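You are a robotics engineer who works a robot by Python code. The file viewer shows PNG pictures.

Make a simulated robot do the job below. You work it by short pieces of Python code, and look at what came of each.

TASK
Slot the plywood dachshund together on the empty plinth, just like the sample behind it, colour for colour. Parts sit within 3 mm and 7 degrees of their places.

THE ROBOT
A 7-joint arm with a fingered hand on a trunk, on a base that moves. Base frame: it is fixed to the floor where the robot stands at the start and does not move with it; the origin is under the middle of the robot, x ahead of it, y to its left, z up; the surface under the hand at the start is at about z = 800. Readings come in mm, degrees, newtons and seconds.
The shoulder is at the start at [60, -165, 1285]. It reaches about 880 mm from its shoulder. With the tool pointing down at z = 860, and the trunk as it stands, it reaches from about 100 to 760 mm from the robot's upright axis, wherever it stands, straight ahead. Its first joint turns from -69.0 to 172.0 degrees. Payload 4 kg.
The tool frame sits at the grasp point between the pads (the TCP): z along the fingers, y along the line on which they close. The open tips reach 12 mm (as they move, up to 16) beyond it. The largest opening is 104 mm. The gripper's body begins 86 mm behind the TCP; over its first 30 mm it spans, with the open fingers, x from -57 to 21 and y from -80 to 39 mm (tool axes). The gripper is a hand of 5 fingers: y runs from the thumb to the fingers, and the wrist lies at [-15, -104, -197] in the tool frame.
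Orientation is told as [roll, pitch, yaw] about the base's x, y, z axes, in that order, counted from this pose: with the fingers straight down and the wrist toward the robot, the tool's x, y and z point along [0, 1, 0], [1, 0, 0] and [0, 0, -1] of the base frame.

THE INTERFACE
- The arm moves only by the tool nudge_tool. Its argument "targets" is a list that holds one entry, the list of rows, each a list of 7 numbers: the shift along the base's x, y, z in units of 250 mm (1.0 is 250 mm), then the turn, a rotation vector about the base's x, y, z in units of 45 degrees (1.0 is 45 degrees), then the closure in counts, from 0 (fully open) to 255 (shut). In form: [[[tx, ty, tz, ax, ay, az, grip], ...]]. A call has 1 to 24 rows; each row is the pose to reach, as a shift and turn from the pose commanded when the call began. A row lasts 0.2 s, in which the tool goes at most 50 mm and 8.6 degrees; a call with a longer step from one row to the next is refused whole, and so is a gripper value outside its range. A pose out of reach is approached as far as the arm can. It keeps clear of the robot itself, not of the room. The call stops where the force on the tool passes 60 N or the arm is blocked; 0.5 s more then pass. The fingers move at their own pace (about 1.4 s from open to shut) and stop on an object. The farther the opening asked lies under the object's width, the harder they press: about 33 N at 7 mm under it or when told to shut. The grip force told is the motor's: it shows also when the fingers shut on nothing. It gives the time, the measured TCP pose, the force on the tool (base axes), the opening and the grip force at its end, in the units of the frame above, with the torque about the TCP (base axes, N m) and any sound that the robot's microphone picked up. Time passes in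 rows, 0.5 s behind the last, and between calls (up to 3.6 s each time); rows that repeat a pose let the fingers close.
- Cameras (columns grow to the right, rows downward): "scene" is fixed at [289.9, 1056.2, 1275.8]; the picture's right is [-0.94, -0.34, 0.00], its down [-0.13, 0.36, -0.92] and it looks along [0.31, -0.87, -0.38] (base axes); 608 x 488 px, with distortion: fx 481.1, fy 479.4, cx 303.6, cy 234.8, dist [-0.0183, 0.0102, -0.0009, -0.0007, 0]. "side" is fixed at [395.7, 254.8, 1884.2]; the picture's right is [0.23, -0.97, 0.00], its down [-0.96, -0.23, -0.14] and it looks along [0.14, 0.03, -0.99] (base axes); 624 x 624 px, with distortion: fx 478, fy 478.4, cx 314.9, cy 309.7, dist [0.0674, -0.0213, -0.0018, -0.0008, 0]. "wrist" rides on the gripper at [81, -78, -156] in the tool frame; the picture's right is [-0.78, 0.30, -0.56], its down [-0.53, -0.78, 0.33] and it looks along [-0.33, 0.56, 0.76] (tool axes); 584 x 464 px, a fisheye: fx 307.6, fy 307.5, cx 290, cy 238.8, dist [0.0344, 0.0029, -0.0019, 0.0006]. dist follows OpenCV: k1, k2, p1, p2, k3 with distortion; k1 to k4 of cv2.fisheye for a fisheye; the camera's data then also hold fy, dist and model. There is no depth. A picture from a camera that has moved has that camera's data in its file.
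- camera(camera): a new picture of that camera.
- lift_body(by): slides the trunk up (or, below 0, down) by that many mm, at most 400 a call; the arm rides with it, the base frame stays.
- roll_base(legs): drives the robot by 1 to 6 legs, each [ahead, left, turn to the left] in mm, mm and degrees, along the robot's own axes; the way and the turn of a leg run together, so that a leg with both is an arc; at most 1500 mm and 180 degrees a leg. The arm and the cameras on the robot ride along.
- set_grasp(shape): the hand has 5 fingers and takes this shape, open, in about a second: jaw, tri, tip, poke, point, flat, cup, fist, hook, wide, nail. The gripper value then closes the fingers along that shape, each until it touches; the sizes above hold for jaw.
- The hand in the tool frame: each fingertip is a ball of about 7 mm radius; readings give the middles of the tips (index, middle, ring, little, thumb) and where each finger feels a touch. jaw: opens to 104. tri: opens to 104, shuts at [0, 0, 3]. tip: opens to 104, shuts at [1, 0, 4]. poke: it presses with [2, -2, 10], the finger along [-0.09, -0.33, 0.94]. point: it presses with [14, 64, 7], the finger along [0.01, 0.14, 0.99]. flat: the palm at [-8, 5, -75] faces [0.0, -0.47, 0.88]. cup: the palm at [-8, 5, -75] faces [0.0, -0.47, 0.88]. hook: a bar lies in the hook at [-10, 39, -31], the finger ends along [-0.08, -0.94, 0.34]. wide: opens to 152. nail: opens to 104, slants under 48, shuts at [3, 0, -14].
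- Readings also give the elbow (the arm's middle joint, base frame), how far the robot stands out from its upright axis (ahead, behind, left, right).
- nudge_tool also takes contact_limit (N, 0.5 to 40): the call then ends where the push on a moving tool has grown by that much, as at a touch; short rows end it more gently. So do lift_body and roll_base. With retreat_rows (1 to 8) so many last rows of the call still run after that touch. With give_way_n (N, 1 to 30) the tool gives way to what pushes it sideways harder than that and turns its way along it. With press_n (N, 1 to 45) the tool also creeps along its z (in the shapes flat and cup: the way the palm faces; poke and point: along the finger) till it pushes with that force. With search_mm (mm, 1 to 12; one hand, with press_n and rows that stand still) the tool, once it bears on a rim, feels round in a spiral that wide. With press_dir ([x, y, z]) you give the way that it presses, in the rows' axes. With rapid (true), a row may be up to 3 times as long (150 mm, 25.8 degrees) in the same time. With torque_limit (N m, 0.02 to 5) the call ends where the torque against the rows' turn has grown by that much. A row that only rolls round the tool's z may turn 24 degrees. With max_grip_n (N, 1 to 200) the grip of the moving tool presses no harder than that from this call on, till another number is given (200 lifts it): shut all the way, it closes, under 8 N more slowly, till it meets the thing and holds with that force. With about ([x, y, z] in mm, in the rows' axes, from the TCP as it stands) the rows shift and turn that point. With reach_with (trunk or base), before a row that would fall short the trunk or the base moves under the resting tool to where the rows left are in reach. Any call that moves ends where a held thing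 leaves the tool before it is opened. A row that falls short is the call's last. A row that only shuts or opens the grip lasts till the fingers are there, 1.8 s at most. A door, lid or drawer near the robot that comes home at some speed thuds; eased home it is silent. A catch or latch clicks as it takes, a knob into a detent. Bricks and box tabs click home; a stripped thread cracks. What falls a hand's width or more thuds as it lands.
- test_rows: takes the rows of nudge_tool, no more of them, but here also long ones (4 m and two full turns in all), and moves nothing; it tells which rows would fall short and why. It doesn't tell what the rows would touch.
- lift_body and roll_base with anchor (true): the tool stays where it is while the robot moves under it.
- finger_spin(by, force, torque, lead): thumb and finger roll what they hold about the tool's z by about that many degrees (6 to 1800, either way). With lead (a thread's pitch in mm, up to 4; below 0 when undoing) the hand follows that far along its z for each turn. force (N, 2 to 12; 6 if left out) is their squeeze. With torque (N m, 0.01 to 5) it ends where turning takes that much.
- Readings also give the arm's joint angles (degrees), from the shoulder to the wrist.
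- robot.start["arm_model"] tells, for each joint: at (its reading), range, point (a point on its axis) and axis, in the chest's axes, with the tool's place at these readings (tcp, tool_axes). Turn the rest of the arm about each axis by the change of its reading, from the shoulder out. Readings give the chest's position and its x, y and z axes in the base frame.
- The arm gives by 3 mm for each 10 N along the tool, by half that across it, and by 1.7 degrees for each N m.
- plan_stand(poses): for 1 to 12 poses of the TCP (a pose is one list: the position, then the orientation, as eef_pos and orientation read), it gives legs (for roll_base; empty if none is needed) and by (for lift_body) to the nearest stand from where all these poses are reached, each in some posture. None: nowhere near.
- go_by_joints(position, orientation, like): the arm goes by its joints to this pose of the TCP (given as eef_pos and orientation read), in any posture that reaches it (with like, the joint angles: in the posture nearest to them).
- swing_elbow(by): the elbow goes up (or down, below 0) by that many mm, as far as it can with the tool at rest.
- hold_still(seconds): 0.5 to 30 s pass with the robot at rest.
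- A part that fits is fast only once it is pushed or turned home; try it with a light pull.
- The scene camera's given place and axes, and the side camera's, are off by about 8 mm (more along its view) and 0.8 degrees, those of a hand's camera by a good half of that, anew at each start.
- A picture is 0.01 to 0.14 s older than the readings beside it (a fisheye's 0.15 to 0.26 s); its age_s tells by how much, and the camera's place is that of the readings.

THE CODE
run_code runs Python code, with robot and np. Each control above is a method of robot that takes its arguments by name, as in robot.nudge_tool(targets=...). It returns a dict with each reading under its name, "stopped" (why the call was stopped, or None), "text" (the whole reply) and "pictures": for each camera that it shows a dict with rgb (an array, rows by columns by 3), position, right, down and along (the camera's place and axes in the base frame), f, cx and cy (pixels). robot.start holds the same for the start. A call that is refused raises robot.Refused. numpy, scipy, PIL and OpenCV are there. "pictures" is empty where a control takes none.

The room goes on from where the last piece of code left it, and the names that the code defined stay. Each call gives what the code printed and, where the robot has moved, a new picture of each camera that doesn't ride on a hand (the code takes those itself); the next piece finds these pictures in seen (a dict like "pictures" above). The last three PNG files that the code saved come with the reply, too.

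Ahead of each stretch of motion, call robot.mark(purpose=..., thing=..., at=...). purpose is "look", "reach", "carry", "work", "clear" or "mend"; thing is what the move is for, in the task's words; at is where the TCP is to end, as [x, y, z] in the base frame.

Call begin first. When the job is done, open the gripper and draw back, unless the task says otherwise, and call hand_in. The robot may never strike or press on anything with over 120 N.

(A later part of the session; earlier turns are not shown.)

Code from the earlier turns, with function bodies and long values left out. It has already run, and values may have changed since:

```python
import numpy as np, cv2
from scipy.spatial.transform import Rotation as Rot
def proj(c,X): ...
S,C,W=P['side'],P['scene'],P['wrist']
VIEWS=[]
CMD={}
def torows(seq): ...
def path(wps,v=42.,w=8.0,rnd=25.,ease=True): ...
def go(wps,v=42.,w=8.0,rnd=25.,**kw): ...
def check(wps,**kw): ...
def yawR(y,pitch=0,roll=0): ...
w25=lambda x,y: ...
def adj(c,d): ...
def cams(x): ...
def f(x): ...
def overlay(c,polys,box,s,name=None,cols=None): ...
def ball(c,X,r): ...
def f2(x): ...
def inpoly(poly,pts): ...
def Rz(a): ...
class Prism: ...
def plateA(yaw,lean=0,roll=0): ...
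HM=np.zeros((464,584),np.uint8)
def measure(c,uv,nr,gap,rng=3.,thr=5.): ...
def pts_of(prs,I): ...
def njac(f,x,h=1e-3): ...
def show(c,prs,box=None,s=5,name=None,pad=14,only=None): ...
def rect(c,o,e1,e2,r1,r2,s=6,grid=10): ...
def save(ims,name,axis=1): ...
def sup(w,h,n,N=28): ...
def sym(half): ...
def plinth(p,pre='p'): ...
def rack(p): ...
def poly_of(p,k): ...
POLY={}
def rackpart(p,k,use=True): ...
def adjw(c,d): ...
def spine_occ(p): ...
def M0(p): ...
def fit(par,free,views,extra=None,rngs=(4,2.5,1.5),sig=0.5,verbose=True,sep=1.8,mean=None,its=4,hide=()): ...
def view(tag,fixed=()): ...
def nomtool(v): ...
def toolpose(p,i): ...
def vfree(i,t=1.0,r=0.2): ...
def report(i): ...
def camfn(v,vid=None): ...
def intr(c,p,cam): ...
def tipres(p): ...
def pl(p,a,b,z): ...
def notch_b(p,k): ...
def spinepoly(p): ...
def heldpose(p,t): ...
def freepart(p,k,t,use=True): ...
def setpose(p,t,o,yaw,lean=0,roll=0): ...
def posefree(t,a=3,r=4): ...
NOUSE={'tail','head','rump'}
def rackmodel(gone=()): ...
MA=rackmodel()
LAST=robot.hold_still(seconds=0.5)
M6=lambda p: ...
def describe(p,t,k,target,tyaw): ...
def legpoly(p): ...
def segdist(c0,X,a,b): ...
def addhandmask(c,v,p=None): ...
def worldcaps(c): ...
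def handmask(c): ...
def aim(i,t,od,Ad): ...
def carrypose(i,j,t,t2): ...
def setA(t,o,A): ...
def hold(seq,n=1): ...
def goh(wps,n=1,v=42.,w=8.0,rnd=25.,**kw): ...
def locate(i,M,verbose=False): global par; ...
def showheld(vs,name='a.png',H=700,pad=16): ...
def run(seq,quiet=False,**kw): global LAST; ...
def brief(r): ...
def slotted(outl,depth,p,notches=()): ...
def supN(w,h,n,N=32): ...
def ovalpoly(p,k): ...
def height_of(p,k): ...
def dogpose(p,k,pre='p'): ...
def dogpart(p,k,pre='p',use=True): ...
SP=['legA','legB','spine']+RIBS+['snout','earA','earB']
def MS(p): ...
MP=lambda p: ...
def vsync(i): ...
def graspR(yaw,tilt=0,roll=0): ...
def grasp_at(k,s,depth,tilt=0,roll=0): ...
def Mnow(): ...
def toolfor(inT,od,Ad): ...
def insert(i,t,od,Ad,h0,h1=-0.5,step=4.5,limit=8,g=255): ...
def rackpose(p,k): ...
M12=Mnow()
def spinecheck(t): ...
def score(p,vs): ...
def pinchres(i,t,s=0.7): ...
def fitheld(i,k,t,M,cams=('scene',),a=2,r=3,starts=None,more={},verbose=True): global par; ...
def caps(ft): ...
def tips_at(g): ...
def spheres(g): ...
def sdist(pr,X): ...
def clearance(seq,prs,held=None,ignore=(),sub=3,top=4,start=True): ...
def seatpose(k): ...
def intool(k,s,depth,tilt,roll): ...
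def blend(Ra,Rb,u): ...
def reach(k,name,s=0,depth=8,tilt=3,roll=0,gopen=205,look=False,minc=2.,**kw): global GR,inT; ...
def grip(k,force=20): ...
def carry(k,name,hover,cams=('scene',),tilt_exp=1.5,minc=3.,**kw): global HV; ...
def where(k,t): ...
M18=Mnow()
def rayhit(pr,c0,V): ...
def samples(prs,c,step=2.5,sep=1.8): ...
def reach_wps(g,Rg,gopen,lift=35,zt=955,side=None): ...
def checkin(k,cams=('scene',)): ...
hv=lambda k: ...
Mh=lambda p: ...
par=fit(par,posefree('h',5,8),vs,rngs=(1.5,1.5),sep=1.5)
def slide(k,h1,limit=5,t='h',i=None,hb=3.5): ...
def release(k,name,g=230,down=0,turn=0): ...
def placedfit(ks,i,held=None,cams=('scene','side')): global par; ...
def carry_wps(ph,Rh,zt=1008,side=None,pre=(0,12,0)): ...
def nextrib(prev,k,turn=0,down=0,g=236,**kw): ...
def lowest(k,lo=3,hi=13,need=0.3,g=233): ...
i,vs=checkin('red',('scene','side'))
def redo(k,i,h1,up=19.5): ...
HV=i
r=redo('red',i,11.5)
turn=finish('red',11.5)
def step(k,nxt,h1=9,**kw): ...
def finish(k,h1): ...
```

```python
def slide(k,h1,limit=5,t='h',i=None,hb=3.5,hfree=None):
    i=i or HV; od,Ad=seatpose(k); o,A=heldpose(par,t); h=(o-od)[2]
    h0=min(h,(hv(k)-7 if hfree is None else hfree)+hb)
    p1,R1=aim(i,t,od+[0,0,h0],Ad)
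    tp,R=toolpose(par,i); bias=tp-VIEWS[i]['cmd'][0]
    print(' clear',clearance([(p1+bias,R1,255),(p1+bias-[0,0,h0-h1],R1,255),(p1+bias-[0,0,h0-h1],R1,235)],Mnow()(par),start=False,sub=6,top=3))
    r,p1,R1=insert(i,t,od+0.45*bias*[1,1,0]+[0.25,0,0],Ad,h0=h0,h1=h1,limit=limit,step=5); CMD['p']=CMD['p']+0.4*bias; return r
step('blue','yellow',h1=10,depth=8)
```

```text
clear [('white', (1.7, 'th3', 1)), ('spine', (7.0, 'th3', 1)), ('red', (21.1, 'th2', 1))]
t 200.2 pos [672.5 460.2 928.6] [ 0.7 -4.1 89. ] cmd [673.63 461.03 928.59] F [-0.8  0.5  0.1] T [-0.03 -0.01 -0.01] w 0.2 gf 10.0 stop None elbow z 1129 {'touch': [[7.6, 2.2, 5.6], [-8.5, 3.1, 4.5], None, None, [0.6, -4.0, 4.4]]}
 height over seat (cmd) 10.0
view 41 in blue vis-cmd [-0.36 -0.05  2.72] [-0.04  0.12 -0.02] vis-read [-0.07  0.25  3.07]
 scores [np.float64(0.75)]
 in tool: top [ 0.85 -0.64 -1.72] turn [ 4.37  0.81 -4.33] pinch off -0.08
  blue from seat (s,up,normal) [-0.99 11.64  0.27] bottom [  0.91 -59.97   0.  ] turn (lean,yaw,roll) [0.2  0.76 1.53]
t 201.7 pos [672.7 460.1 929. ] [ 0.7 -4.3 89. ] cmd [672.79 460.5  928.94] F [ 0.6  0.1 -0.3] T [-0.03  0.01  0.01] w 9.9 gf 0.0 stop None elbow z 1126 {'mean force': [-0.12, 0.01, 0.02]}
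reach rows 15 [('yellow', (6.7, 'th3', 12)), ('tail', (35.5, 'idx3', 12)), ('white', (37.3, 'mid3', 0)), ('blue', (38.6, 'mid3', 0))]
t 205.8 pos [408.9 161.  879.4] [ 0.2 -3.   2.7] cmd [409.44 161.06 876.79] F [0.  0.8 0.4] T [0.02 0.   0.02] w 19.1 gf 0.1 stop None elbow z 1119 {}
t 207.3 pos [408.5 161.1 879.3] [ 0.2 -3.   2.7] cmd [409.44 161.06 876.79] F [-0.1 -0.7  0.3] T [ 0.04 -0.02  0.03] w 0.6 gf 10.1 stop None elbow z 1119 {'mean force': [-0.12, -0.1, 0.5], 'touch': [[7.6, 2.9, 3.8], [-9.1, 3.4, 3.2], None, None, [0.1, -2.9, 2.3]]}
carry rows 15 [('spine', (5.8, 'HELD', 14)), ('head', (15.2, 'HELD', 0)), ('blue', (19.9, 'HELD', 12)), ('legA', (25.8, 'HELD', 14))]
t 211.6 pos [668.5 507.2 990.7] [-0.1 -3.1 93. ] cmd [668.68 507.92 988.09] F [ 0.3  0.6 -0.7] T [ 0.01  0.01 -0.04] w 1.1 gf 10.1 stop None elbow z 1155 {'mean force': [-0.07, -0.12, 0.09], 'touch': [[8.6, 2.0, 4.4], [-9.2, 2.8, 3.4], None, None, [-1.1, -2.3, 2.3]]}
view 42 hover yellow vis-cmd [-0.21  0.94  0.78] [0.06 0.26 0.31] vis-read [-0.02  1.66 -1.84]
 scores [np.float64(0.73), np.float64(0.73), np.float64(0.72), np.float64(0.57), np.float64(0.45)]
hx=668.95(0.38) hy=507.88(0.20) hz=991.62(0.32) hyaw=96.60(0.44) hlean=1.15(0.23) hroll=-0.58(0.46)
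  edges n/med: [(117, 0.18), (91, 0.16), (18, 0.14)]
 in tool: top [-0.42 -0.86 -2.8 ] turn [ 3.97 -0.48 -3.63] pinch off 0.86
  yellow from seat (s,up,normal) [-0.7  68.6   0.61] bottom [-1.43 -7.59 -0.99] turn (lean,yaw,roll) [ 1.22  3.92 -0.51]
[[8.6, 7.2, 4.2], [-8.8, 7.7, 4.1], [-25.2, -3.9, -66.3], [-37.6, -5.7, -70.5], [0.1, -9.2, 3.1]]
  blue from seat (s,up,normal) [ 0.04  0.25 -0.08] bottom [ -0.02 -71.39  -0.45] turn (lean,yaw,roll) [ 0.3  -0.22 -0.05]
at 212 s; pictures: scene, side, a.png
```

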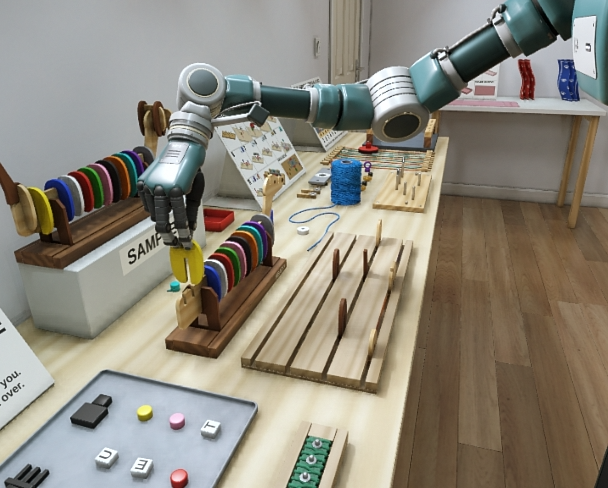

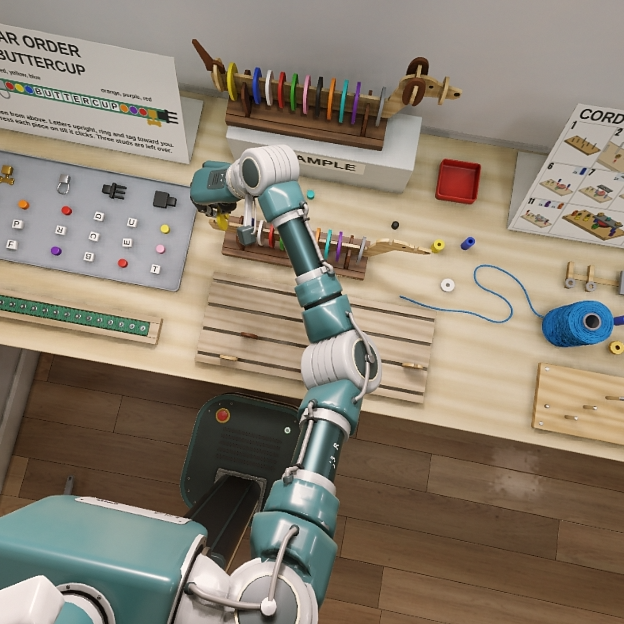

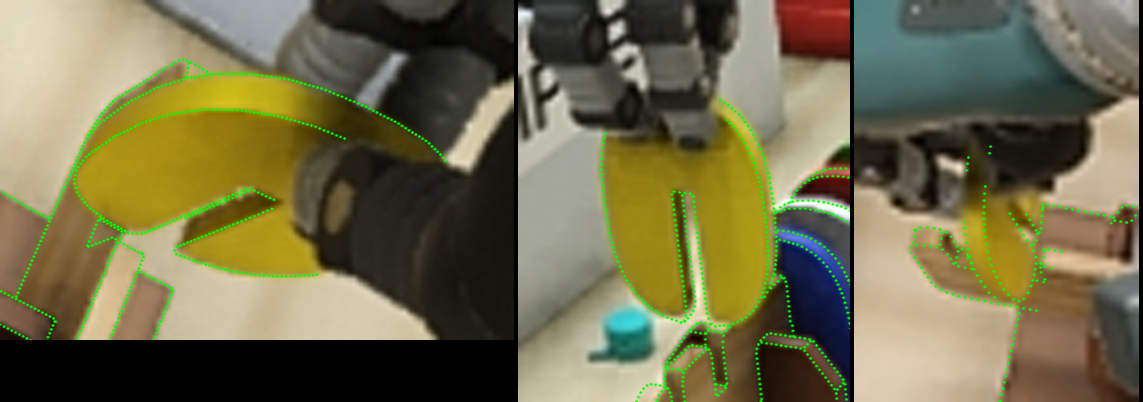

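```python
def bestviews(o,A,n=2):
    out=[]
    for i,v in enumerate(VIEWS):
        if i in(3,6,21) or (i>0 and par[f'v{i}tx']==0): continue
        c=camfn(v,i)(par); X=o+np.array([[-20,0,0],[20,0,0],[20,-50,0],[-20,-50,0]])@A.T; uv=proj(c,X)
        if (uv<3).any() or (uv>[580,460]).any() or HM[uv[:,1].astype(int),uv[:,0].astype(int)].any(): continue
        out.append((abs(cv2.contourArea(uv.astype(np.float32))),i))
    return sorted(out)[::-1][:n]
ims=[]; scn=dict(seen['scene']); scn['cam']='scene'
for k in('rump','tail','head'):
    o,A=rackpose(par,k); bv=bestviews(o,A); print(k,o,bv); row=[]
    for c in [camfn(VIEWS[i],i)(par) for _,i in bv]+[camfn(scn)(par)]:
        sg=np.sign((c['position']-o)@A[:,2]); oo=o+A[:,2]*3*sg; oo[2]=par['gz']
        row.append(rect(c,oo,A[:,0],A[:,1],(-38,38),(5,95),4,10))
    ims.append(row)
save([np.vstack([r[j] if j<len(r) else r[-1] for r in ims]) for j in range(3)],'a.png')
ims=[]
o,A=dogpose(par,'spine','s')
for c in (camfn(VIEWS[1],1)(par),camfn(S)(par),camfn(C)(par)):
    ims.append(rect(c,o-A[:,2]*3,A[:,0],A[:,1],(140,210),(-10,90),5,10))
o,A=dogpose(par,'rump','s'); o[2]=dogpose(par,'spine','s')[0][2]
ims.append(rect(camfn(C)(par),o+A[:,2]*3,A[:,0],A[:,1],(-35,35),(-60,40),5,10))
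o,A=dogpose(par,'head','s'); o[2]=dogpose(par,'spine','s')[0][2]
ims.append(rect(camfn(C)(par),o+A[:,2]*3,A[:,0],A[:,1],(-35,35),(20,120),5,10))
save(ims,'b.png')
```

```text
rump [468.35  56.75 877.55] [(524.2518457758706, 12), (187.0522478185594, 0)]
tail [462.03 206.61 867.55] [(850.3579954921661, 23), (687.3780562964967, 12)]
head [405.85 233.27 865.55] [(224.69757351325825, 18)]
at 212 s; pictures: a.png, b.png
```

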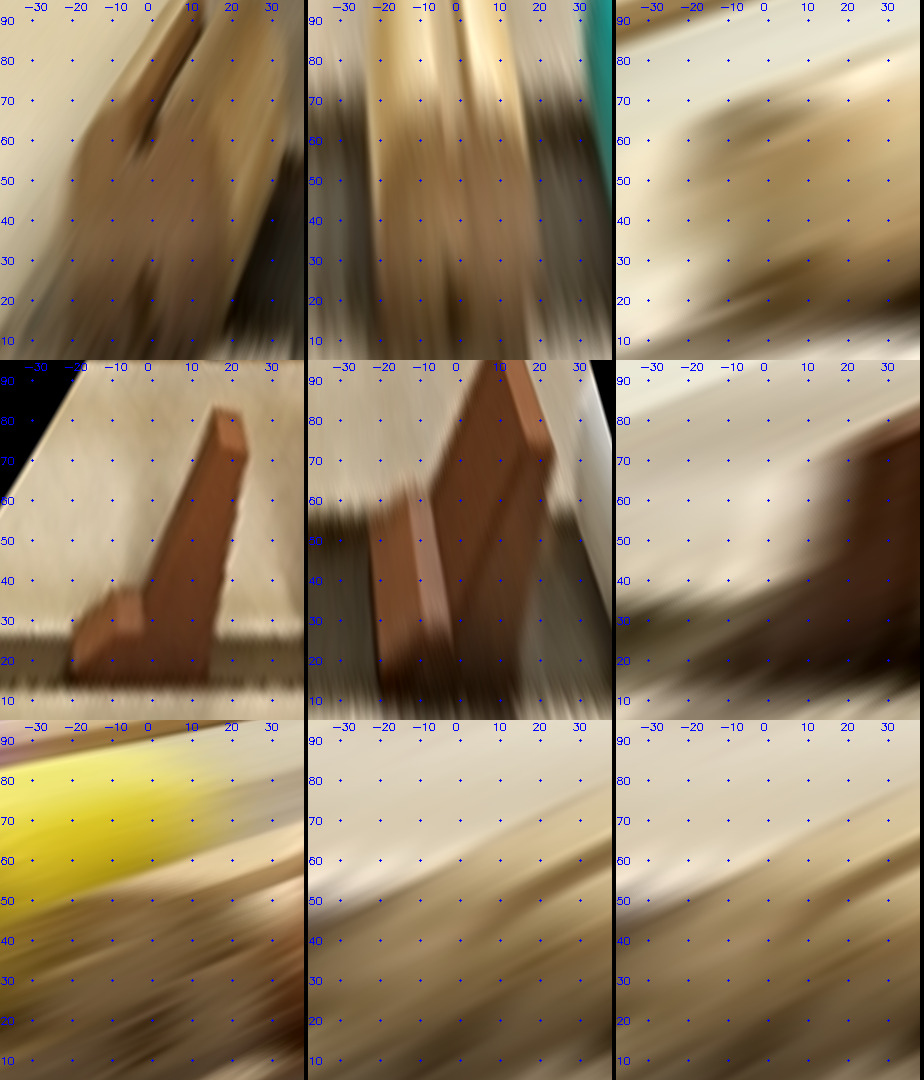

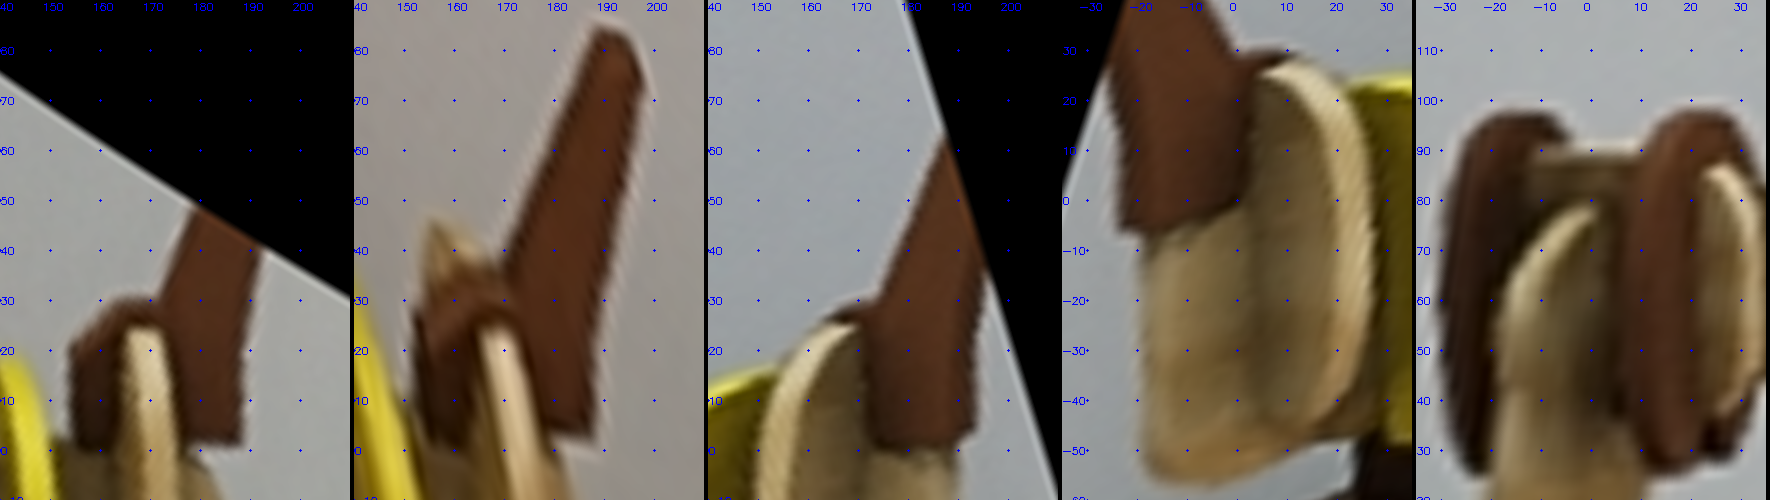

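```python
lib16=r'''
def _arc(W_,H_,n,t0,t1,N):
    t=np.linspace(t0,t1,N); cs,s=np.cos(t),np.sin(t); return np.c_[W_*np.abs(cs)**(2/n),H_*np.sign(s)*np.abs(s)**(2/n)-H_]
def rumppoly(p):
    W_,H_,n=p['rump_w']/2,p['rump_h']/2,p['rump_n']; w,c,ch=p['slotW'],p['cham'],p['chamH']; t0=np.arccos(((w+c)/W_)**(n/2)); o=_arc(W_,H_,n,-t0,t0,15)
    return sym(np.vstack([[(w,-p['rump_d']),(w,o[0,1]+ch)],o,[(w,o[-1,1]-ch),(w,-p['rump_en'])]]))
def headpoly(p):
    W_,H_,n=p['head_w']/2,p['head_h']/2,p['head_n']; w,c,ch,e=p['slotW'],p['cham'],p['chamH'],p['head_e']; T=lambda x:np.arccos(min(x/W_,.999)**(n/2))
    o=_arc(W_,H_,n,-T(w+c),T(e+w+c),12); o2=_arc(W_,H_,n,T(e-w-c),np.pi/2-.05,4); f=-p['head_en']
    return sym(np.vstack([[(w,-p['head_d']),(w,o[0,1]+ch)],o,[(e+w,max(o[-1,1]-ch,f+.3)),(e+w,f),(e-w,f),(e-w,o2[0,1]-ch)],o2]))
def tailpoly(p):
    """origin: top of the shoulder over the slot"""
    H=p['tail_h']; w,c,ch=p['slotW'],p['cham'],p['chamH']; d=p['tail_d']
    return np.array([(w,-d),(w,-H+ch),(w+c,-H),(p['t1'],-H),(p['t1'],-H+p['t2']),(p['t3'],p['t4']),(p['t5'],p['t6']),(p['t7'],0),(p['t8'],0),(p['t9'],-p['t10']),(p['t9'],-H),(-w-c,-H),(-w,-H+ch),(-w,-d)])
POLY.update(rump=rumppoly,head=headpoly,tail=tailpoly)
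'''
open('lib16.py','w').write(lib16); exec(lib16)
par.update(rump_w=43,rump_h=72,rump_n=2.6,rump_d=43,rump_en=14,rump_b=-216,head_w=57,head_h=56,head_n=3.5,head_d=27,head_en=11,head_e=18,head_b=-36,
 tail_h=26,tail_d=16,tail_b=-72,t1=19,t2=13,t3=30.5,t4=44,t5=23,t6=46.5,t7=5,t8=-4.5,t9=-13.5,t10=9)
NOUSE.clear(); T3=('rump','head','tail')
def only(Mf,names):
    def f(p):
        m=Mf(p)
        for q in m: q.use=q.name in names
        return m
    return f
def MS(p): return plinth(p,'s')+[dogpart(p,k,'s') for k in SP+list(T3)]
MSo=only(MS,T3+('earA','earB')); MAo=only(MA,T3); Mn=only(Mnow(),T3)
sd_=dict(seen['side']); sd_['cam']='side'; addhandmask(sd_,VIEWS[HV]); addhandmask(scn,VIEWS[HV])
vv=[(camfn(S),MSo),(camfn(C),MSo)]+[(camfn(VIEWS[i],i),MSo) for i in (1,2,14,15,18)]+[(camfn(S),MAo),(camfn(C),MAo),(camfn(scn),Mn),(camfn(sd_),Mn)]+[(camfn(VIEWS[i],i),MAo) for i in(0,1,2)]+[(camfn(VIEWS[12],12),only(M12,T3)),(camfn(VIEWS[18],18),only(M18,T3)),(camfn(VIEWS[23],23),Mn)]
fr={k:2 for k in 'rump_w rump_h rump_d rump_en head_w head_h head_d head_en tail_h tail_d t1 t2 t3 t4 t5 t6 t7 t8 t9 t10 ear_d'.split()}; fr.update(rump_n=.5,head_n=1,head_e=.5,tail_b=1,rump_b=.5,head_b=.5)
par=fit(par,fr,vv,rngs=(3,2,1.5,1.5),sep=1.5)
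def part_view(cf,mf,name,H=430):
    c=cf(par); m=mf(par); j=[n for n,q in enumerate(m) if q.name==name][0]; q=proj(c,m[j].segs()[0]); return show(c,m,s=min(9,H/(max(np.ptp(q[:,0]),np.ptp(q[:,1]))+16)),pad=8,only=[j])
save([part_view(*vv[1],'rump'),part_view(*vv[1],'head'),part_view(*vv[0],'tail'),part_view(*vv[0],'head'),part_view(*vv[-3],'rump')],'a.png')
save([part_view(*vv[-1],'tail'),part_view(*vv[-3],'tail'),part_view(*vv[-3],'head'),part_view(*vv[9],'head'),part_view(*vv[7],'head')],'b.png')
```

```text
rump_w=40.22(0.62) rump_h=71.52(0.52) rump_d=42.87(0.60) rump_en=13.58(1.32) head_w=59.91(0.40) head_h=53.69(0.37) head_d=26.96(0.32) head_en=9.87(1.00) tail_h=26.79(0.43) tail_d=16.61(1.34) t1=20.02(0.35) t2=14.41(1.71) t3=30.42(0.35) t4=45.49(0.68) t5=23.61(0.32) t6=46.88(0.67) t7=4.66(0.32) t8=-2.20(0.41) t9=-13.22(0.32) t10=9.17(0.98) ear_d=18.17(1.02) rump_n=2.67(0.18) head_n=4.09(0.25) head_e=18.17(0.12) tail_b=-71.58(0.26) rump_b=-216.05(0.22) head_b=-35.89(0.20)
  edges n/med: [(175, 0.2), (181, 0.27), (217, 0.27), (160, 0.23), (52, 0.3), (196, 0.31), (85, 0.16), (70, 0.22), (32, 0.18), (70, 0.18), (18, 0.38), (47, 0.13), (31, 0.21), (49, 0.27), (234, 0.22), (87, 0.33), (115, 0.25)]
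at 212 s; pictures: a.png, b.png
```

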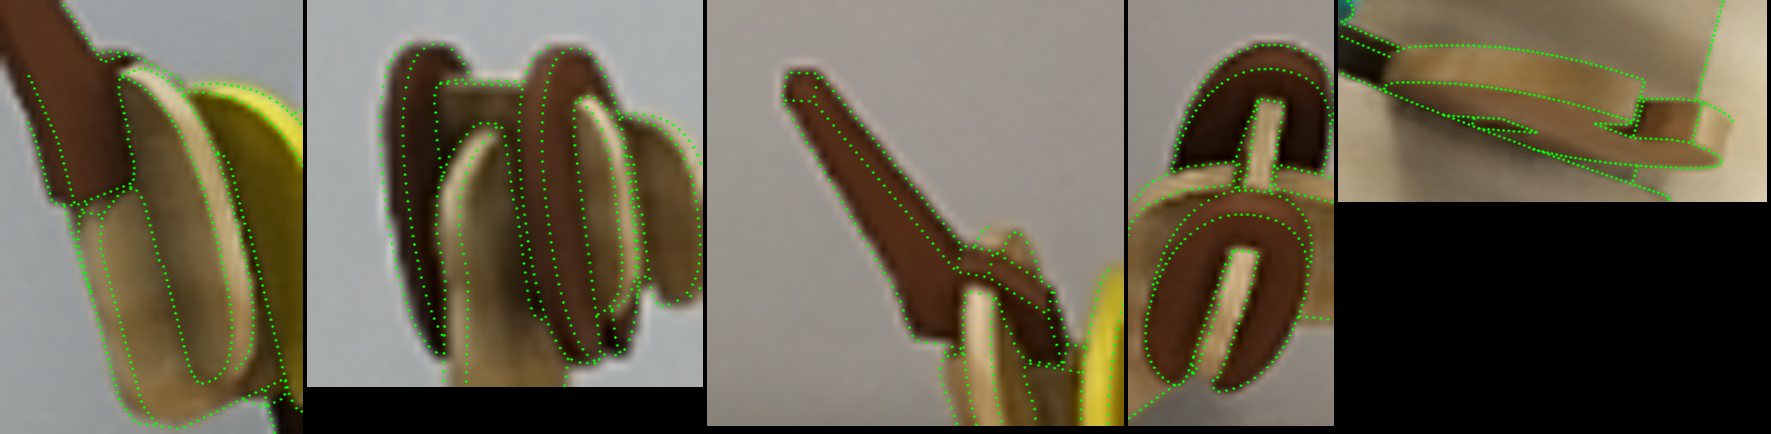

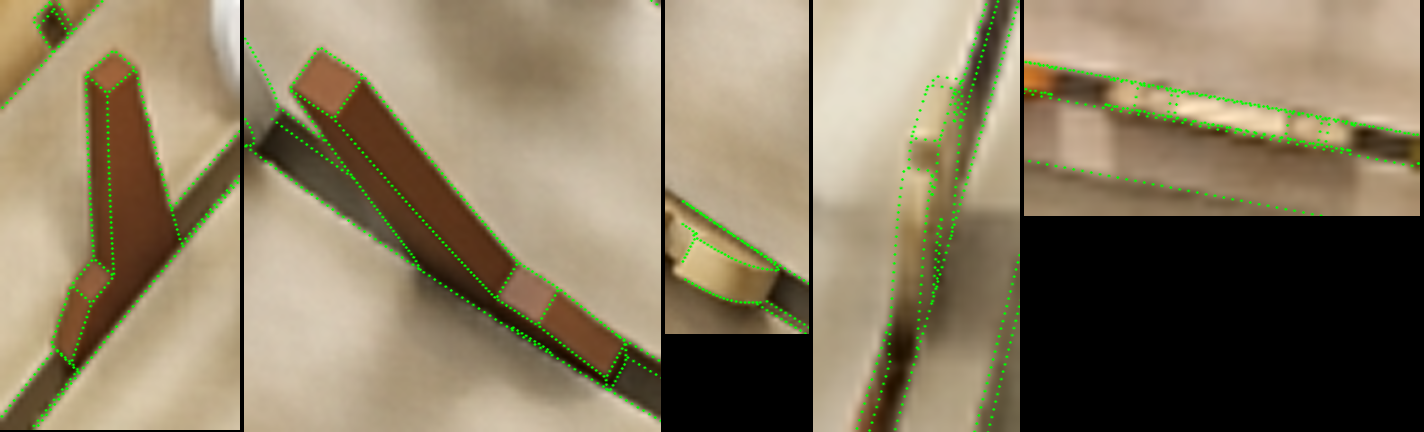

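```python
NAMES={'rump':'rump plate','head':'head plate','snout':'snout plate','tail':'tail','earA':'far ear','earB':'near ear'}
nm=lambda k:NAMES.get(k,k+' rib')
def nextrib(prev,k,turn=0,down=0,g=233,hover=None,ckw={},**kw):
    release(prev,nm(prev),g=g,turn=turn,down=down)
    reach(k,nm(k)+' in the rack',**kw)
    grip(k,force=10)
    vs=carry(k,nm(k)+' to its notch',hover=hover or hv(k),cams=('scene','side'),**ckw); print(LAST['fingertips']); showheld(vs,H=420)
    placedfit([prev],HV,k)
h1=lowest('yellow',lo=2,need=1.5)
r=slide('yellow',h1); assert not r['stopped']
turn=finish('yellow',h1)
nextrib('yellow','rump',turn=turn,g=228,depth=20.5,zt=965,side=(-55,-20,0),ckw=dict(side=(5,25,0)))
```

```text
h1 4.0 1.7
 clear [('spine', (1.7, 'th3', 1)), ('legA', (16.0, 'th3', 1)), ('blue', (17.7, 'th2', 1))]
t 215.5 pos [667.3 508.2 925.1] [ 0.5 -4.2 88.8] cmd [668.34 507.91 923.51] F [ 1.  -0.1  0.1] T [ 0.01 -0.02  0.02] w 1.1 gf 10.0 stop None elbow z 1128 {'touch': [[9.7, 2.4, 3.7], [-9.6, 2.2, 2.9], None, None, [-0.9, -2.8, 2.7]]}
 height over seat (cmd) 4.0
view 43 in yellow vis-cmd [-1.58 -0.2   2.35] [0.25 0.12 0.02] vis-read [-0.62 -0.12  1.06]
 scores [np.float64(0.71)]
 in tool: top [-1.02 -0.06 -1.28] turn [ 4.91 -1.14 -3.97] pinch off 0.08
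  yellow from seat (s,up,normal) [0.66 4.42 0.59] bottom [  0.06 -71.79  -0.49] turn (lean,yaw,roll) [ 0.81  0.05 -0.45]
t 217.0 pos [667.3 508.2 925.2] [ 0.5 -4.2 88.8] cmd [668.25 508.28 923.82] F [-0.3  0.2 -0.1] T [-0.03  0.03 -0.01] w 9.1 gf 0.1 stop None elbow z 1129 {'mean force': [0.16, -0.27, 0.09]}
reach rows 16 [('rump', (4.4, 'th3', 12)), ('rack', (27.6, 'th3', 13)), ('yellow', (32.2, 'mid3', 0)), ('blue', (42.1, 'th3', 0))]
t 220.6 pos [467.8  53.6 859.7] [ 0.1 -3.   2.7] cmd [468.95  55.42 859.6 ] F [0.8 0.5 0. ] T [ 0.   -0.01  0.  ] w 17.7 gf 0.0 stop None elbow z 1151 {}
t 222.5 pos [469.3  53.2 860.6] [ 0.1 -3.   2.7] cmd [468.95  55.42 859.6 ] F [0.5 0.8 0.2] T [-0.01  0.   -0.01] w 0.0 gf 9.6 stop None elbow z 1149 {'mean force': [0.05, 0.08, 0.12], 'touch': [[9.2, 2.4, 4.2], [-9.7, 3.3, 4.4], None, None, [-0.4, -2.8, 3.8]]}
carry rows 17 [('spine', (5.9, 'HELD', 16)), ('yellow', (13.1, 'HELD', 15)), ('blue', (31.5, 'HELD', 13)), ('rack', (34.7, 'th3', 0))]
t 226.6 pos [669.6 531.  971. ] [ 0.  -3.1 92.8] cmd [667.57 531.9  970.93] F [ 0.4  0.5 -0.2] T [-0.01 -0.02  0.03] w 0.0 gf 9.5 stop None elbow z 1155 {'mean force': [0.25, 0.19, -0.33], 'touch': [[9.4, 2.1, 3.9], [-8.8, 2.4, 3.7], None, None, [0.1, -3.5, 3.5]]}
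view 44 hover rump vis-cmd [ 1.15 -0.16 -0.52] [0.18 0.18 0.06] vis-read [-0.88  0.74 -0.59]
 scores [np.float64(0.59), np.float64(0.59), np.float64(0.59), np.float64(0.59), np.float64(0.58)]
hx=667.62(0.21) hy=531.36(0.26) hz=987.64(0.32) hyaw=93.97(0.58) hlean=1.14(0.29) hroll=0.85(0.30)
  edges n/med: [(131, 0.24), (66, 0.27), (26, 0.3)]
 in tool: top [  1.14   0.55 -17.22] turn [ 4.06  0.8  -1.23] pinch off 0.24
  rump from seat (s,up,normal) [-0.46 52.89  0.12] bottom [  0.7  -18.61  -1.45] turn (lean,yaw,roll) [1.24 1.32 0.95]
[[8.4, 6.4, 3.4], [-9.9, 6.5, 5.0], [-24.9, -5.0, -66.4], [-37.5, -6.2, -70.4], [0.4, -8.6, 3.4]]
  yellow from seat (s,up,normal) [ 0.28 -0.32 -0.06] bottom [  0.94 -76.52  -0.42] turn (lean,yaw,roll) [ 0.27 -0.02  0.49]
at 227 s; pictures: scene, side, a.png
```

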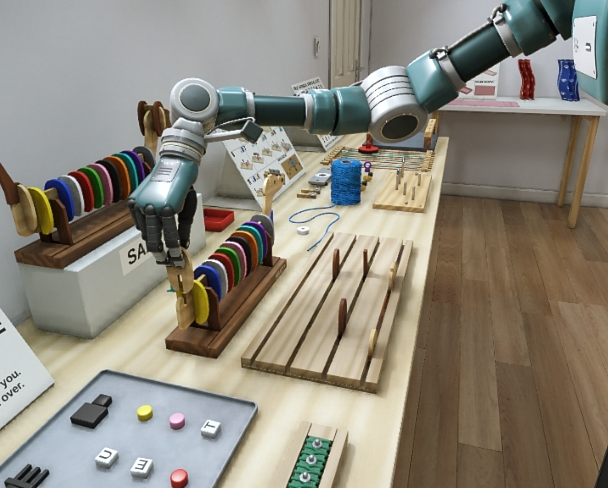

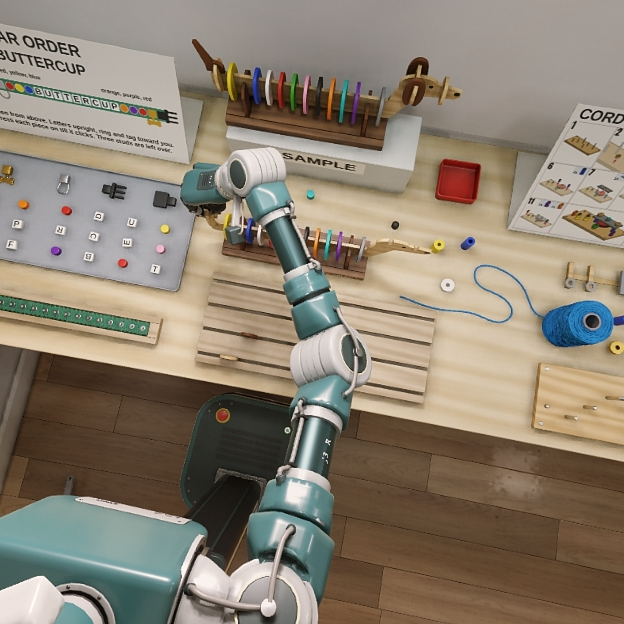

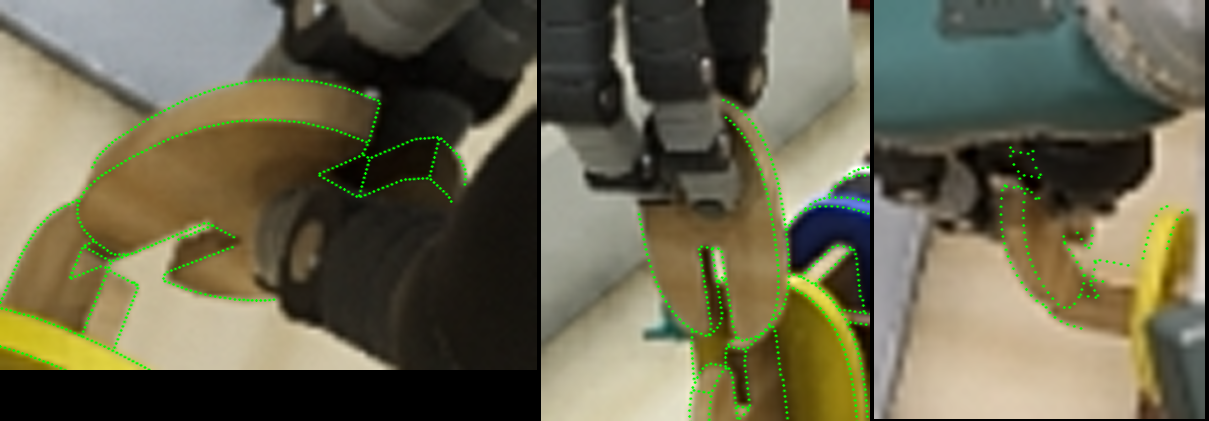

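```python
h1=lowest('rump',lo=5,hi=11,need=0,g=236)
r=slide('rump',h1); assert not r['stopped']
turn=finish('rump',h1)
hfree_head=par['head_h']-par['head_d']+par['spHt']-par['spHz']
nextrib('rump','head',turn=turn,g=233,hover=hfree_head+7,depth=8.5,lift=42,zt=975,side=(-55,-20,0),ckw=dict(pre=(0,0,0)))
```

```text
h1 11.0 0.4
 clear [('yellow', (0.3, 'th3', 1)), ('spine', (5.9, 'th3', 1)), ('legA', (34.3, 'th3', 1))]
t 229.4 pos [668.  531.2 931. ] [-1.  -4.4 91.8] cmd [668.25 532.14 929.08] F [ 0.1  0.5 -0.5] T [-0.03  0.01 -0.02] w 0.0 gf 9.9 stop None elbow z 1141 {'touch': [[9.1, 2.2, 4.3], [-9.0, 3.8, 3.4], None, None, [-0.4, -3.4, 4.3]]}
 height over seat (cmd) 11.0
view 45 in rump vis-cmd [-0.56 -0.72  1.22] [0.1  0.24 0.36] vis-read [ 0.16  0.15 -0.91]
 scores [np.float64(0.66)]
 in tool: top [  0.96   0.8  -17.07] turn [ 4.22  1.11 -1.64] pinch off 0.03
  rump from seat (s,up,normal) [ 0.32 12.41 -0.39] bottom [  0.59 -59.11  -0.65] turn (lean,yaw,roll) [0.21 0.72 0.22]
t 231.6 pos [667.8 531.7 930.6] [-1.  -4.3 91.8] cmd [668.71 532.08 928.87] F [0.  0.4 0.1] T [ 0.02 -0.04  0.04] w 9.5 gf 0.2 stop None elbow z 1141 {'mean force': [-0.07, -0.06, -0.03]}
reach rows 16 [('tail', (1.7, 'mid1', 13)), ('head', (6.7, 'th3', 13)), ('rack', (21.7, 'th3', 13)), ('rump', (29.8, 'mid3', 0))]
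Traceback (most recent call last):
  File "code73", line 6, in <module>
    nextrib('rump','head',turn=turn,g=233,hover=hfree_head+7,depth=8.5,lift=42,zt=975,side=(-55,-20,0),ckw=dict(pre=(0,0,0)))
    ~~~~~~~^^^^^^^^^^^^^^^^^^^^^^^^^^^^^^^^^^^^^^^^^^^^^^^^^^^^^^^^^^^^^^^^^^^^^^^^^^^^^^^^^^^^^^^^^^^^^^^^^^^^^^^^^^^^^^^^^^
  File "code72", line 6, in nextrib
    reach(k,nm(k)+' in the rack',**kw)
    ~~~~~^^^^^^^^^^^^^^^^^^^^^^^^^^^^^
AssertionError
at 232 s; pictures: scene, side
```

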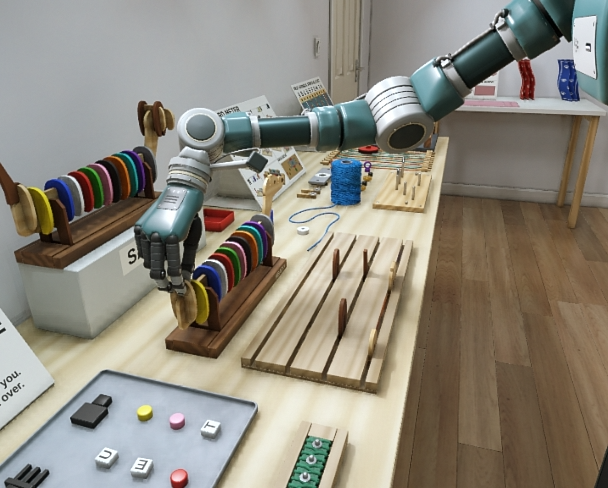

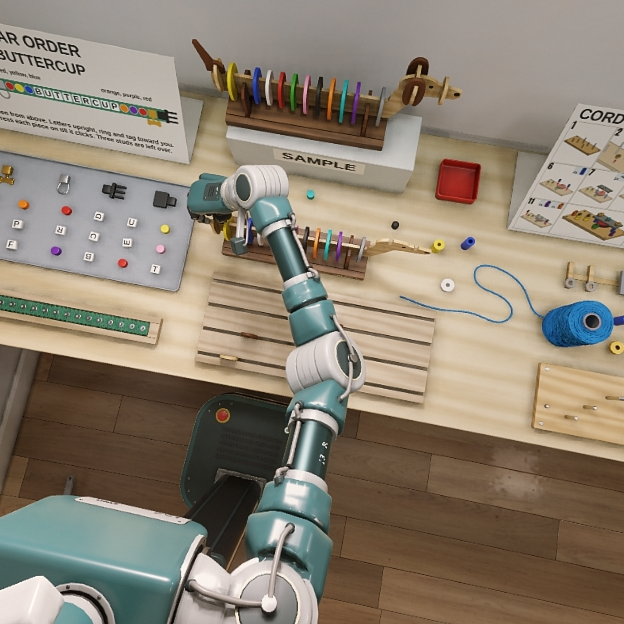

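```python
reach('head','head plate in the rack',depth=8.5,tilt=6.5,gopen=211,lift=42,zt=975,side=(-55,-20,0),minc=3.5)
grip('head',force=10)
vs=carry('head','head plate to its notch',hover=hfree_head+7,cams=('scene','side'),pre=(0,0,0)); print(LAST['fingertips']); showheld(vs,H=480)
v=VIEWS[HV]; placedfit(['rump'],HV,'head');
```

```text
reach rows 16 [('tail', (5.3, 'mid1', 13)), ('head', (5.4, 'th3', 12)), ('rack', (20.8, 'th3', 13)), ('rump', (29.9, 'mid3', 0))]
t 235.8 pos [406.1 232.9 852. ] [ 0.1 -6.3  2.6] cmd [406.22 233.09 853.8 ] F [ 0.5 -1.1  0.2] T [-0.01  0.02 -0.03] w 19.4 gf 0.1 stop None elbow z 1106 {}
t 237.1 pos [405.8 232.8 852. ] [ 0.1 -6.3  2.6] cmd [406.22 233.09 853.8 ] F [-0.1 -0.1  0.7] T [-0.02 -0.01  0.01] w 2.4 gf 10.2 stop None elbow z 1103 {'mean force': [0.0, -0.37, 0.11], 'touch': [[9.4, 2.2, 3.7], [-9.2, 1.6, 3.1], None, None, [0.4, -4.8, 2.4]]}
carry rows 15 [('spine', (5.7, 'HELD', 14)), ('tail', (13.1, 'mid1', 0)), ('rack', (28.6, 'th3', 0)), ('earA', (63.8, 'HELD', 5))]
t 241.8 pos [ 683.1  172.3 1045.4] [-0.1 -6.4 92.6] cmd [ 684.24  170.81 1046.08] F [-0.3 -0.2 -0.5] T [-0.02 -0.01 -0.02] w 1.8 gf 9.8 stop None elbow z 1212 {'mean force': [-0.05, 0.09, -0.1], 'touch': [[9.0, 2.4, 3.0], [-8.0, 0.5, 4.2], None, None, [0.0, -4.7, 2.6]]}
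view 46 hover head vis-cmd [ 0.68  0.12 -1.23] [ 0.2   0.22 -0.07] vis-read [ 1.82 -1.37 -0.55]
 scores [np.float64(0.59), np.float64(0.59), np.float64(0.59), np.float64(0.59), np.float64(0.58)]
hx=684.91(0.21) hy=169.94(0.25) hz=1050.64(0.37) hyaw=90.19(0.43) hlean=0.19(0.27) hroll=1.86(0.34)
  edges n/med: [(140, 0.23), (47, 0.55), (20, 0.4)]
 in tool: top [ 0.06 -0.34 -5.86] turn [6.52 1.64 2.52] pinch off -0.47
  head from seat (s,up,normal) [-1.04 52.31 -0.45] bottom [ 0.81 -1.35 -0.64] turn (lean,yaw,roll) [ 0.24 -2.48  1.97]
[[8.5, 6.5, 4.5], [-8.0, 5.2, 4.2], [-24.6, -3.6, -65.8], [-36.9, -4.1, -71.3], [0.1, -10.5, 3.2]]
  rump from seat (s,up,normal) [ 0.22  0.04 -0.02] bottom [  0.82 -71.47  -0.05] turn (lean,yaw,roll) [ 0.02 -0.38  0.48]
at 242 s; pictures: scene, side, a.png
```

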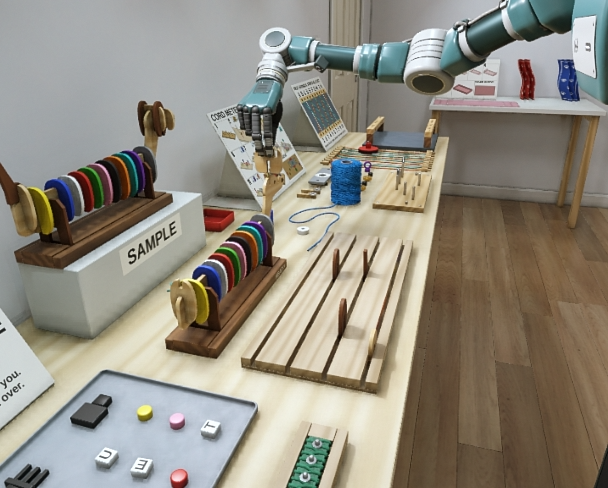

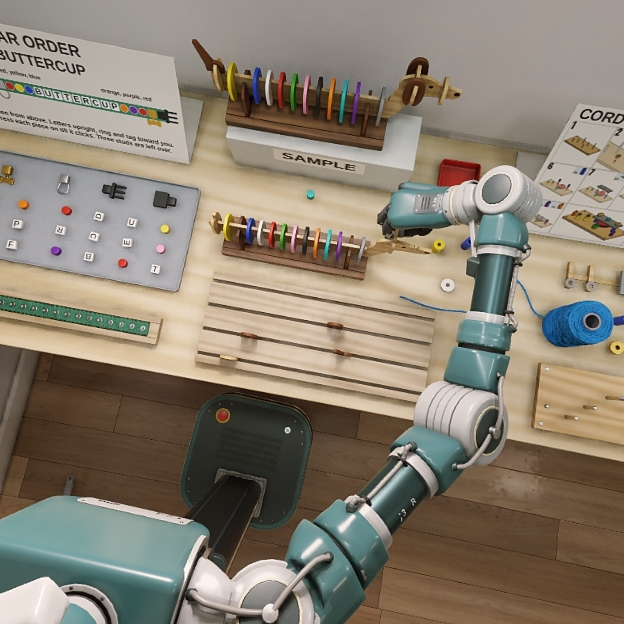

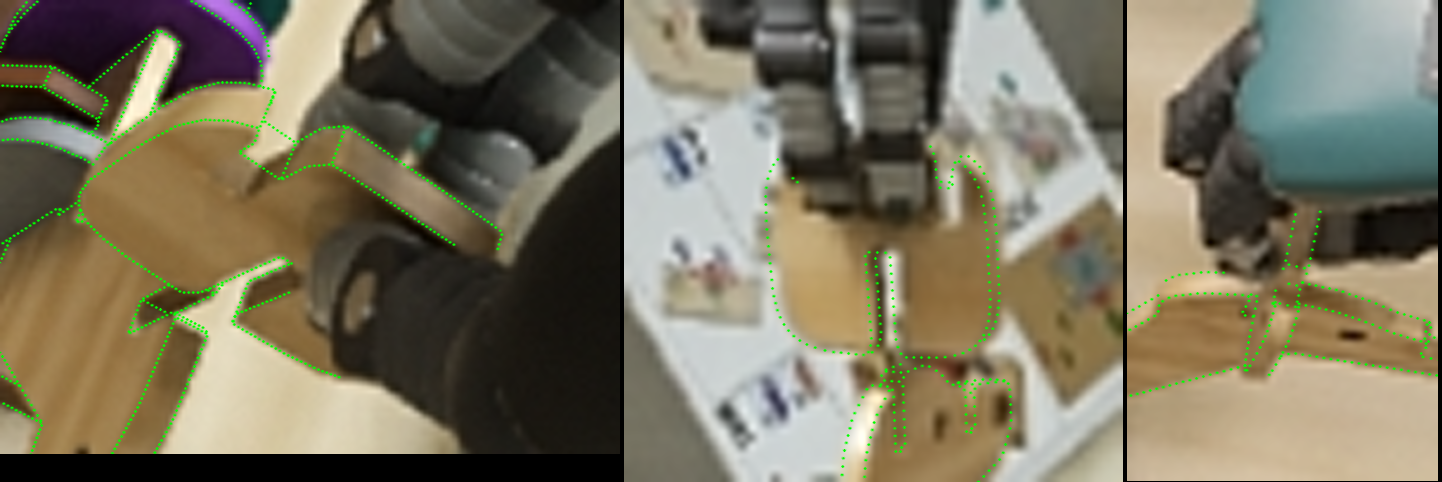

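```python
par['ear_d']+=20-par['head_en']; par['head_en']=20.
def joint(i,k,more={},extraviews=[]):
    global par
    M=Mnow(); v=VIEWS[i]; Mj=lambda p:M(p)+[freepart(p,k,'h')]
    vs=[(camfn(v,i),Mj)]+[(camfn(c),Mj) for c in v['fx'].values()]
    fr={**vfree(i,1.2,.2),**posefree('h',2,3),**more}
    par=fit(par,fr,vs+extraviews,rngs=(2.5,1.5,1.5),sep=1.5,extra=pinchres(i,'h'),hide=('v',)); t,R=toolpose(par,i)
    print('vis-read',t-v['eef_pos']); where(k,'h'); return vs
sp0=heldpose(par,'Pspine')
vs=joint(HV,'head',{**posefree('Pspine',.5,.4),'head_en':2,'head_w':1,'head_h':1,'head_d':1,'head_n':.5,'head_e':.3,'scenerx':.05,'scenery':.05,'scenerz':.05,'scenetx':.5,'scenety':.5})
showheld(vs,H=560)
```

```text
hx=684.92(0.30) hy=169.87(0.31) hz=1050.48(0.49) hyaw=90.17(0.49) hlean=0.34(0.47) hroll=2.05(0.48) Pspinex=674.94(0.13) Pspiney=363.29(0.20) Pspinez=909.38(0.29) Pspineyaw=2.65(0.05) Pspinelean=0.24(0.14) Pspineroll=0.18(0.11) head_en=19.51(0.66) head_w=60.22(0.45) head_h=53.51(0.68) head_d=26.96(1.00) head_n=3.67(0.19) head_e=18.10(0.18) scenerx=0.73(0.02) scenery=0.25(0.02) scenerz=-0.52(0.03) scenetx=5.31(0.33) scenety=4.41(0.35)
  edges n/med: [(2522, 0.19), (1858, 0.18), (1956, 0.17)]
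vis-read [ 1.7  -1.52 -0.59]
  head from seat (s,up,normal) [-0.43 52.65 -0.07] bottom [ 1.26 -0.83 -0.47] turn (lean,yaw,roll) [ 0.47 -2.48  1.81]
at 242 s; pictures: a.png
```

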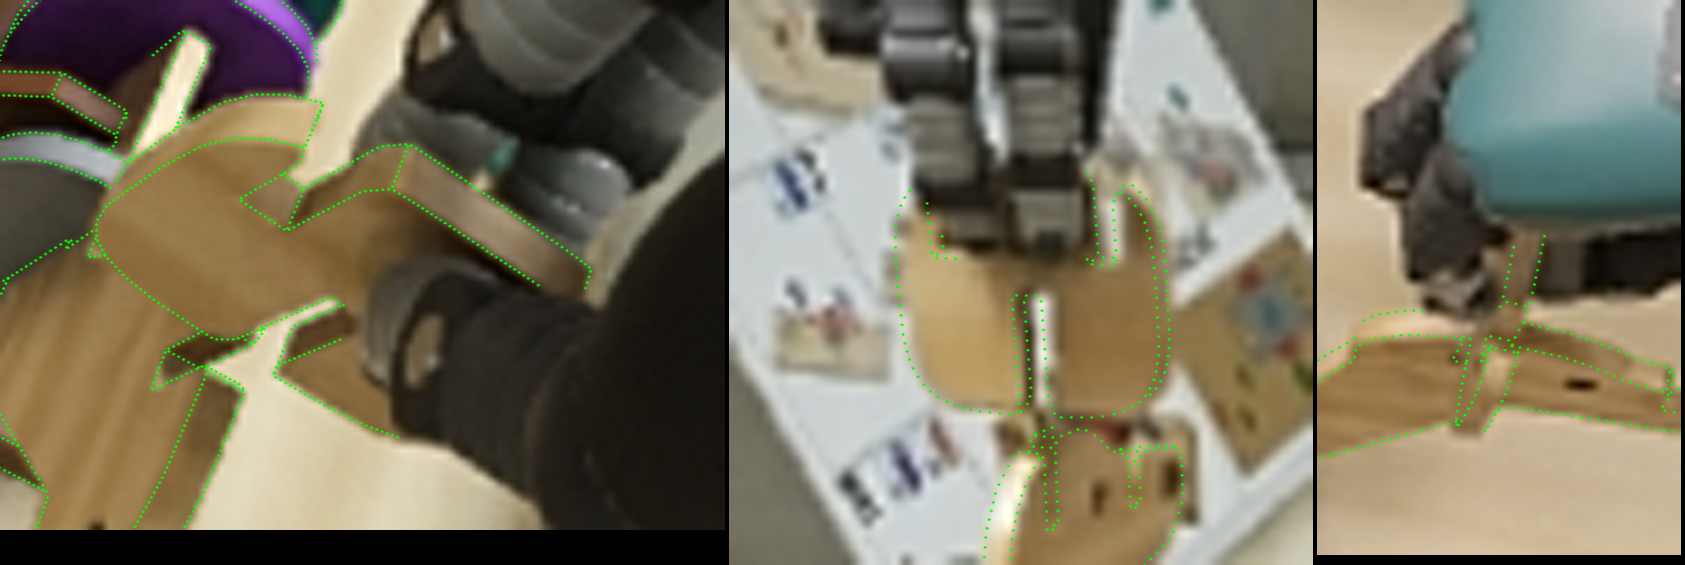

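```python
def remeasure(k,cams=('scene','side')):
    global LAST,HV
    LAST=robot.hold_still(seconds=0.5); brief(LAST)
    i=view('hover2 '+k,cams); M=Mnow(); locate(i,M); carrypose(HV,i,'h','h'); HV=i
    vs=fitheld(i,k,'h',M,cams=cams,starts=[(0,0,0),(0,2,0),(0,0,2)]); where(k,'h'); return vs
vs=remeasure('head'); showheld(vs,H=400)
```

```text
t 242.3 pos [ 683.1  172.1 1045.4] [-0.2 -6.4 92.6] cmd [ 684.24  170.81 1046.08] F [ 0.2  0.5 -0.5] T [-0.01 -0.02 -0.02] w 1.6 gf 10.2 stop None elbow z 1209 {'mean force': [0.1, -0.27, -0.24], 'touch': [[8.9, 1.8, 3.7], [-7.3, 0.9, 4.2], None, None, [0.1, -4.9, 3.0]]}
view 47 hover2 head vis-cmd [-0.85  0.26 -1.22] [ 0.17  0.18 -0.1 ] vis-read [ 0.29 -1.03 -0.54]
 scores [np.float64(0.65), np.float64(0.65), np.float64(0.65)]
hx=683.54(0.18) hy=170.16(0.24) hz=1050.54(0.34) hyaw=90.08(0.40) hlean=0.38(0.28) hroll=1.97(0.31)
  edges n/med: [(152, 0.24), (53, 0.38), (18, 0.23)]
 in tool: top [-0.1  -0.28 -5.75] turn [6.75 1.78 2.6 ] pinch off -0.52
  head from seat (s,up,normal) [ 0.93 52.7   0.28] bottom [ 2.56 -0.78 -0.16] turn (lean,yaw,roll) [ 0.51 -2.56  1.73]
at 242 s; pictures: scene, side, a.png
```

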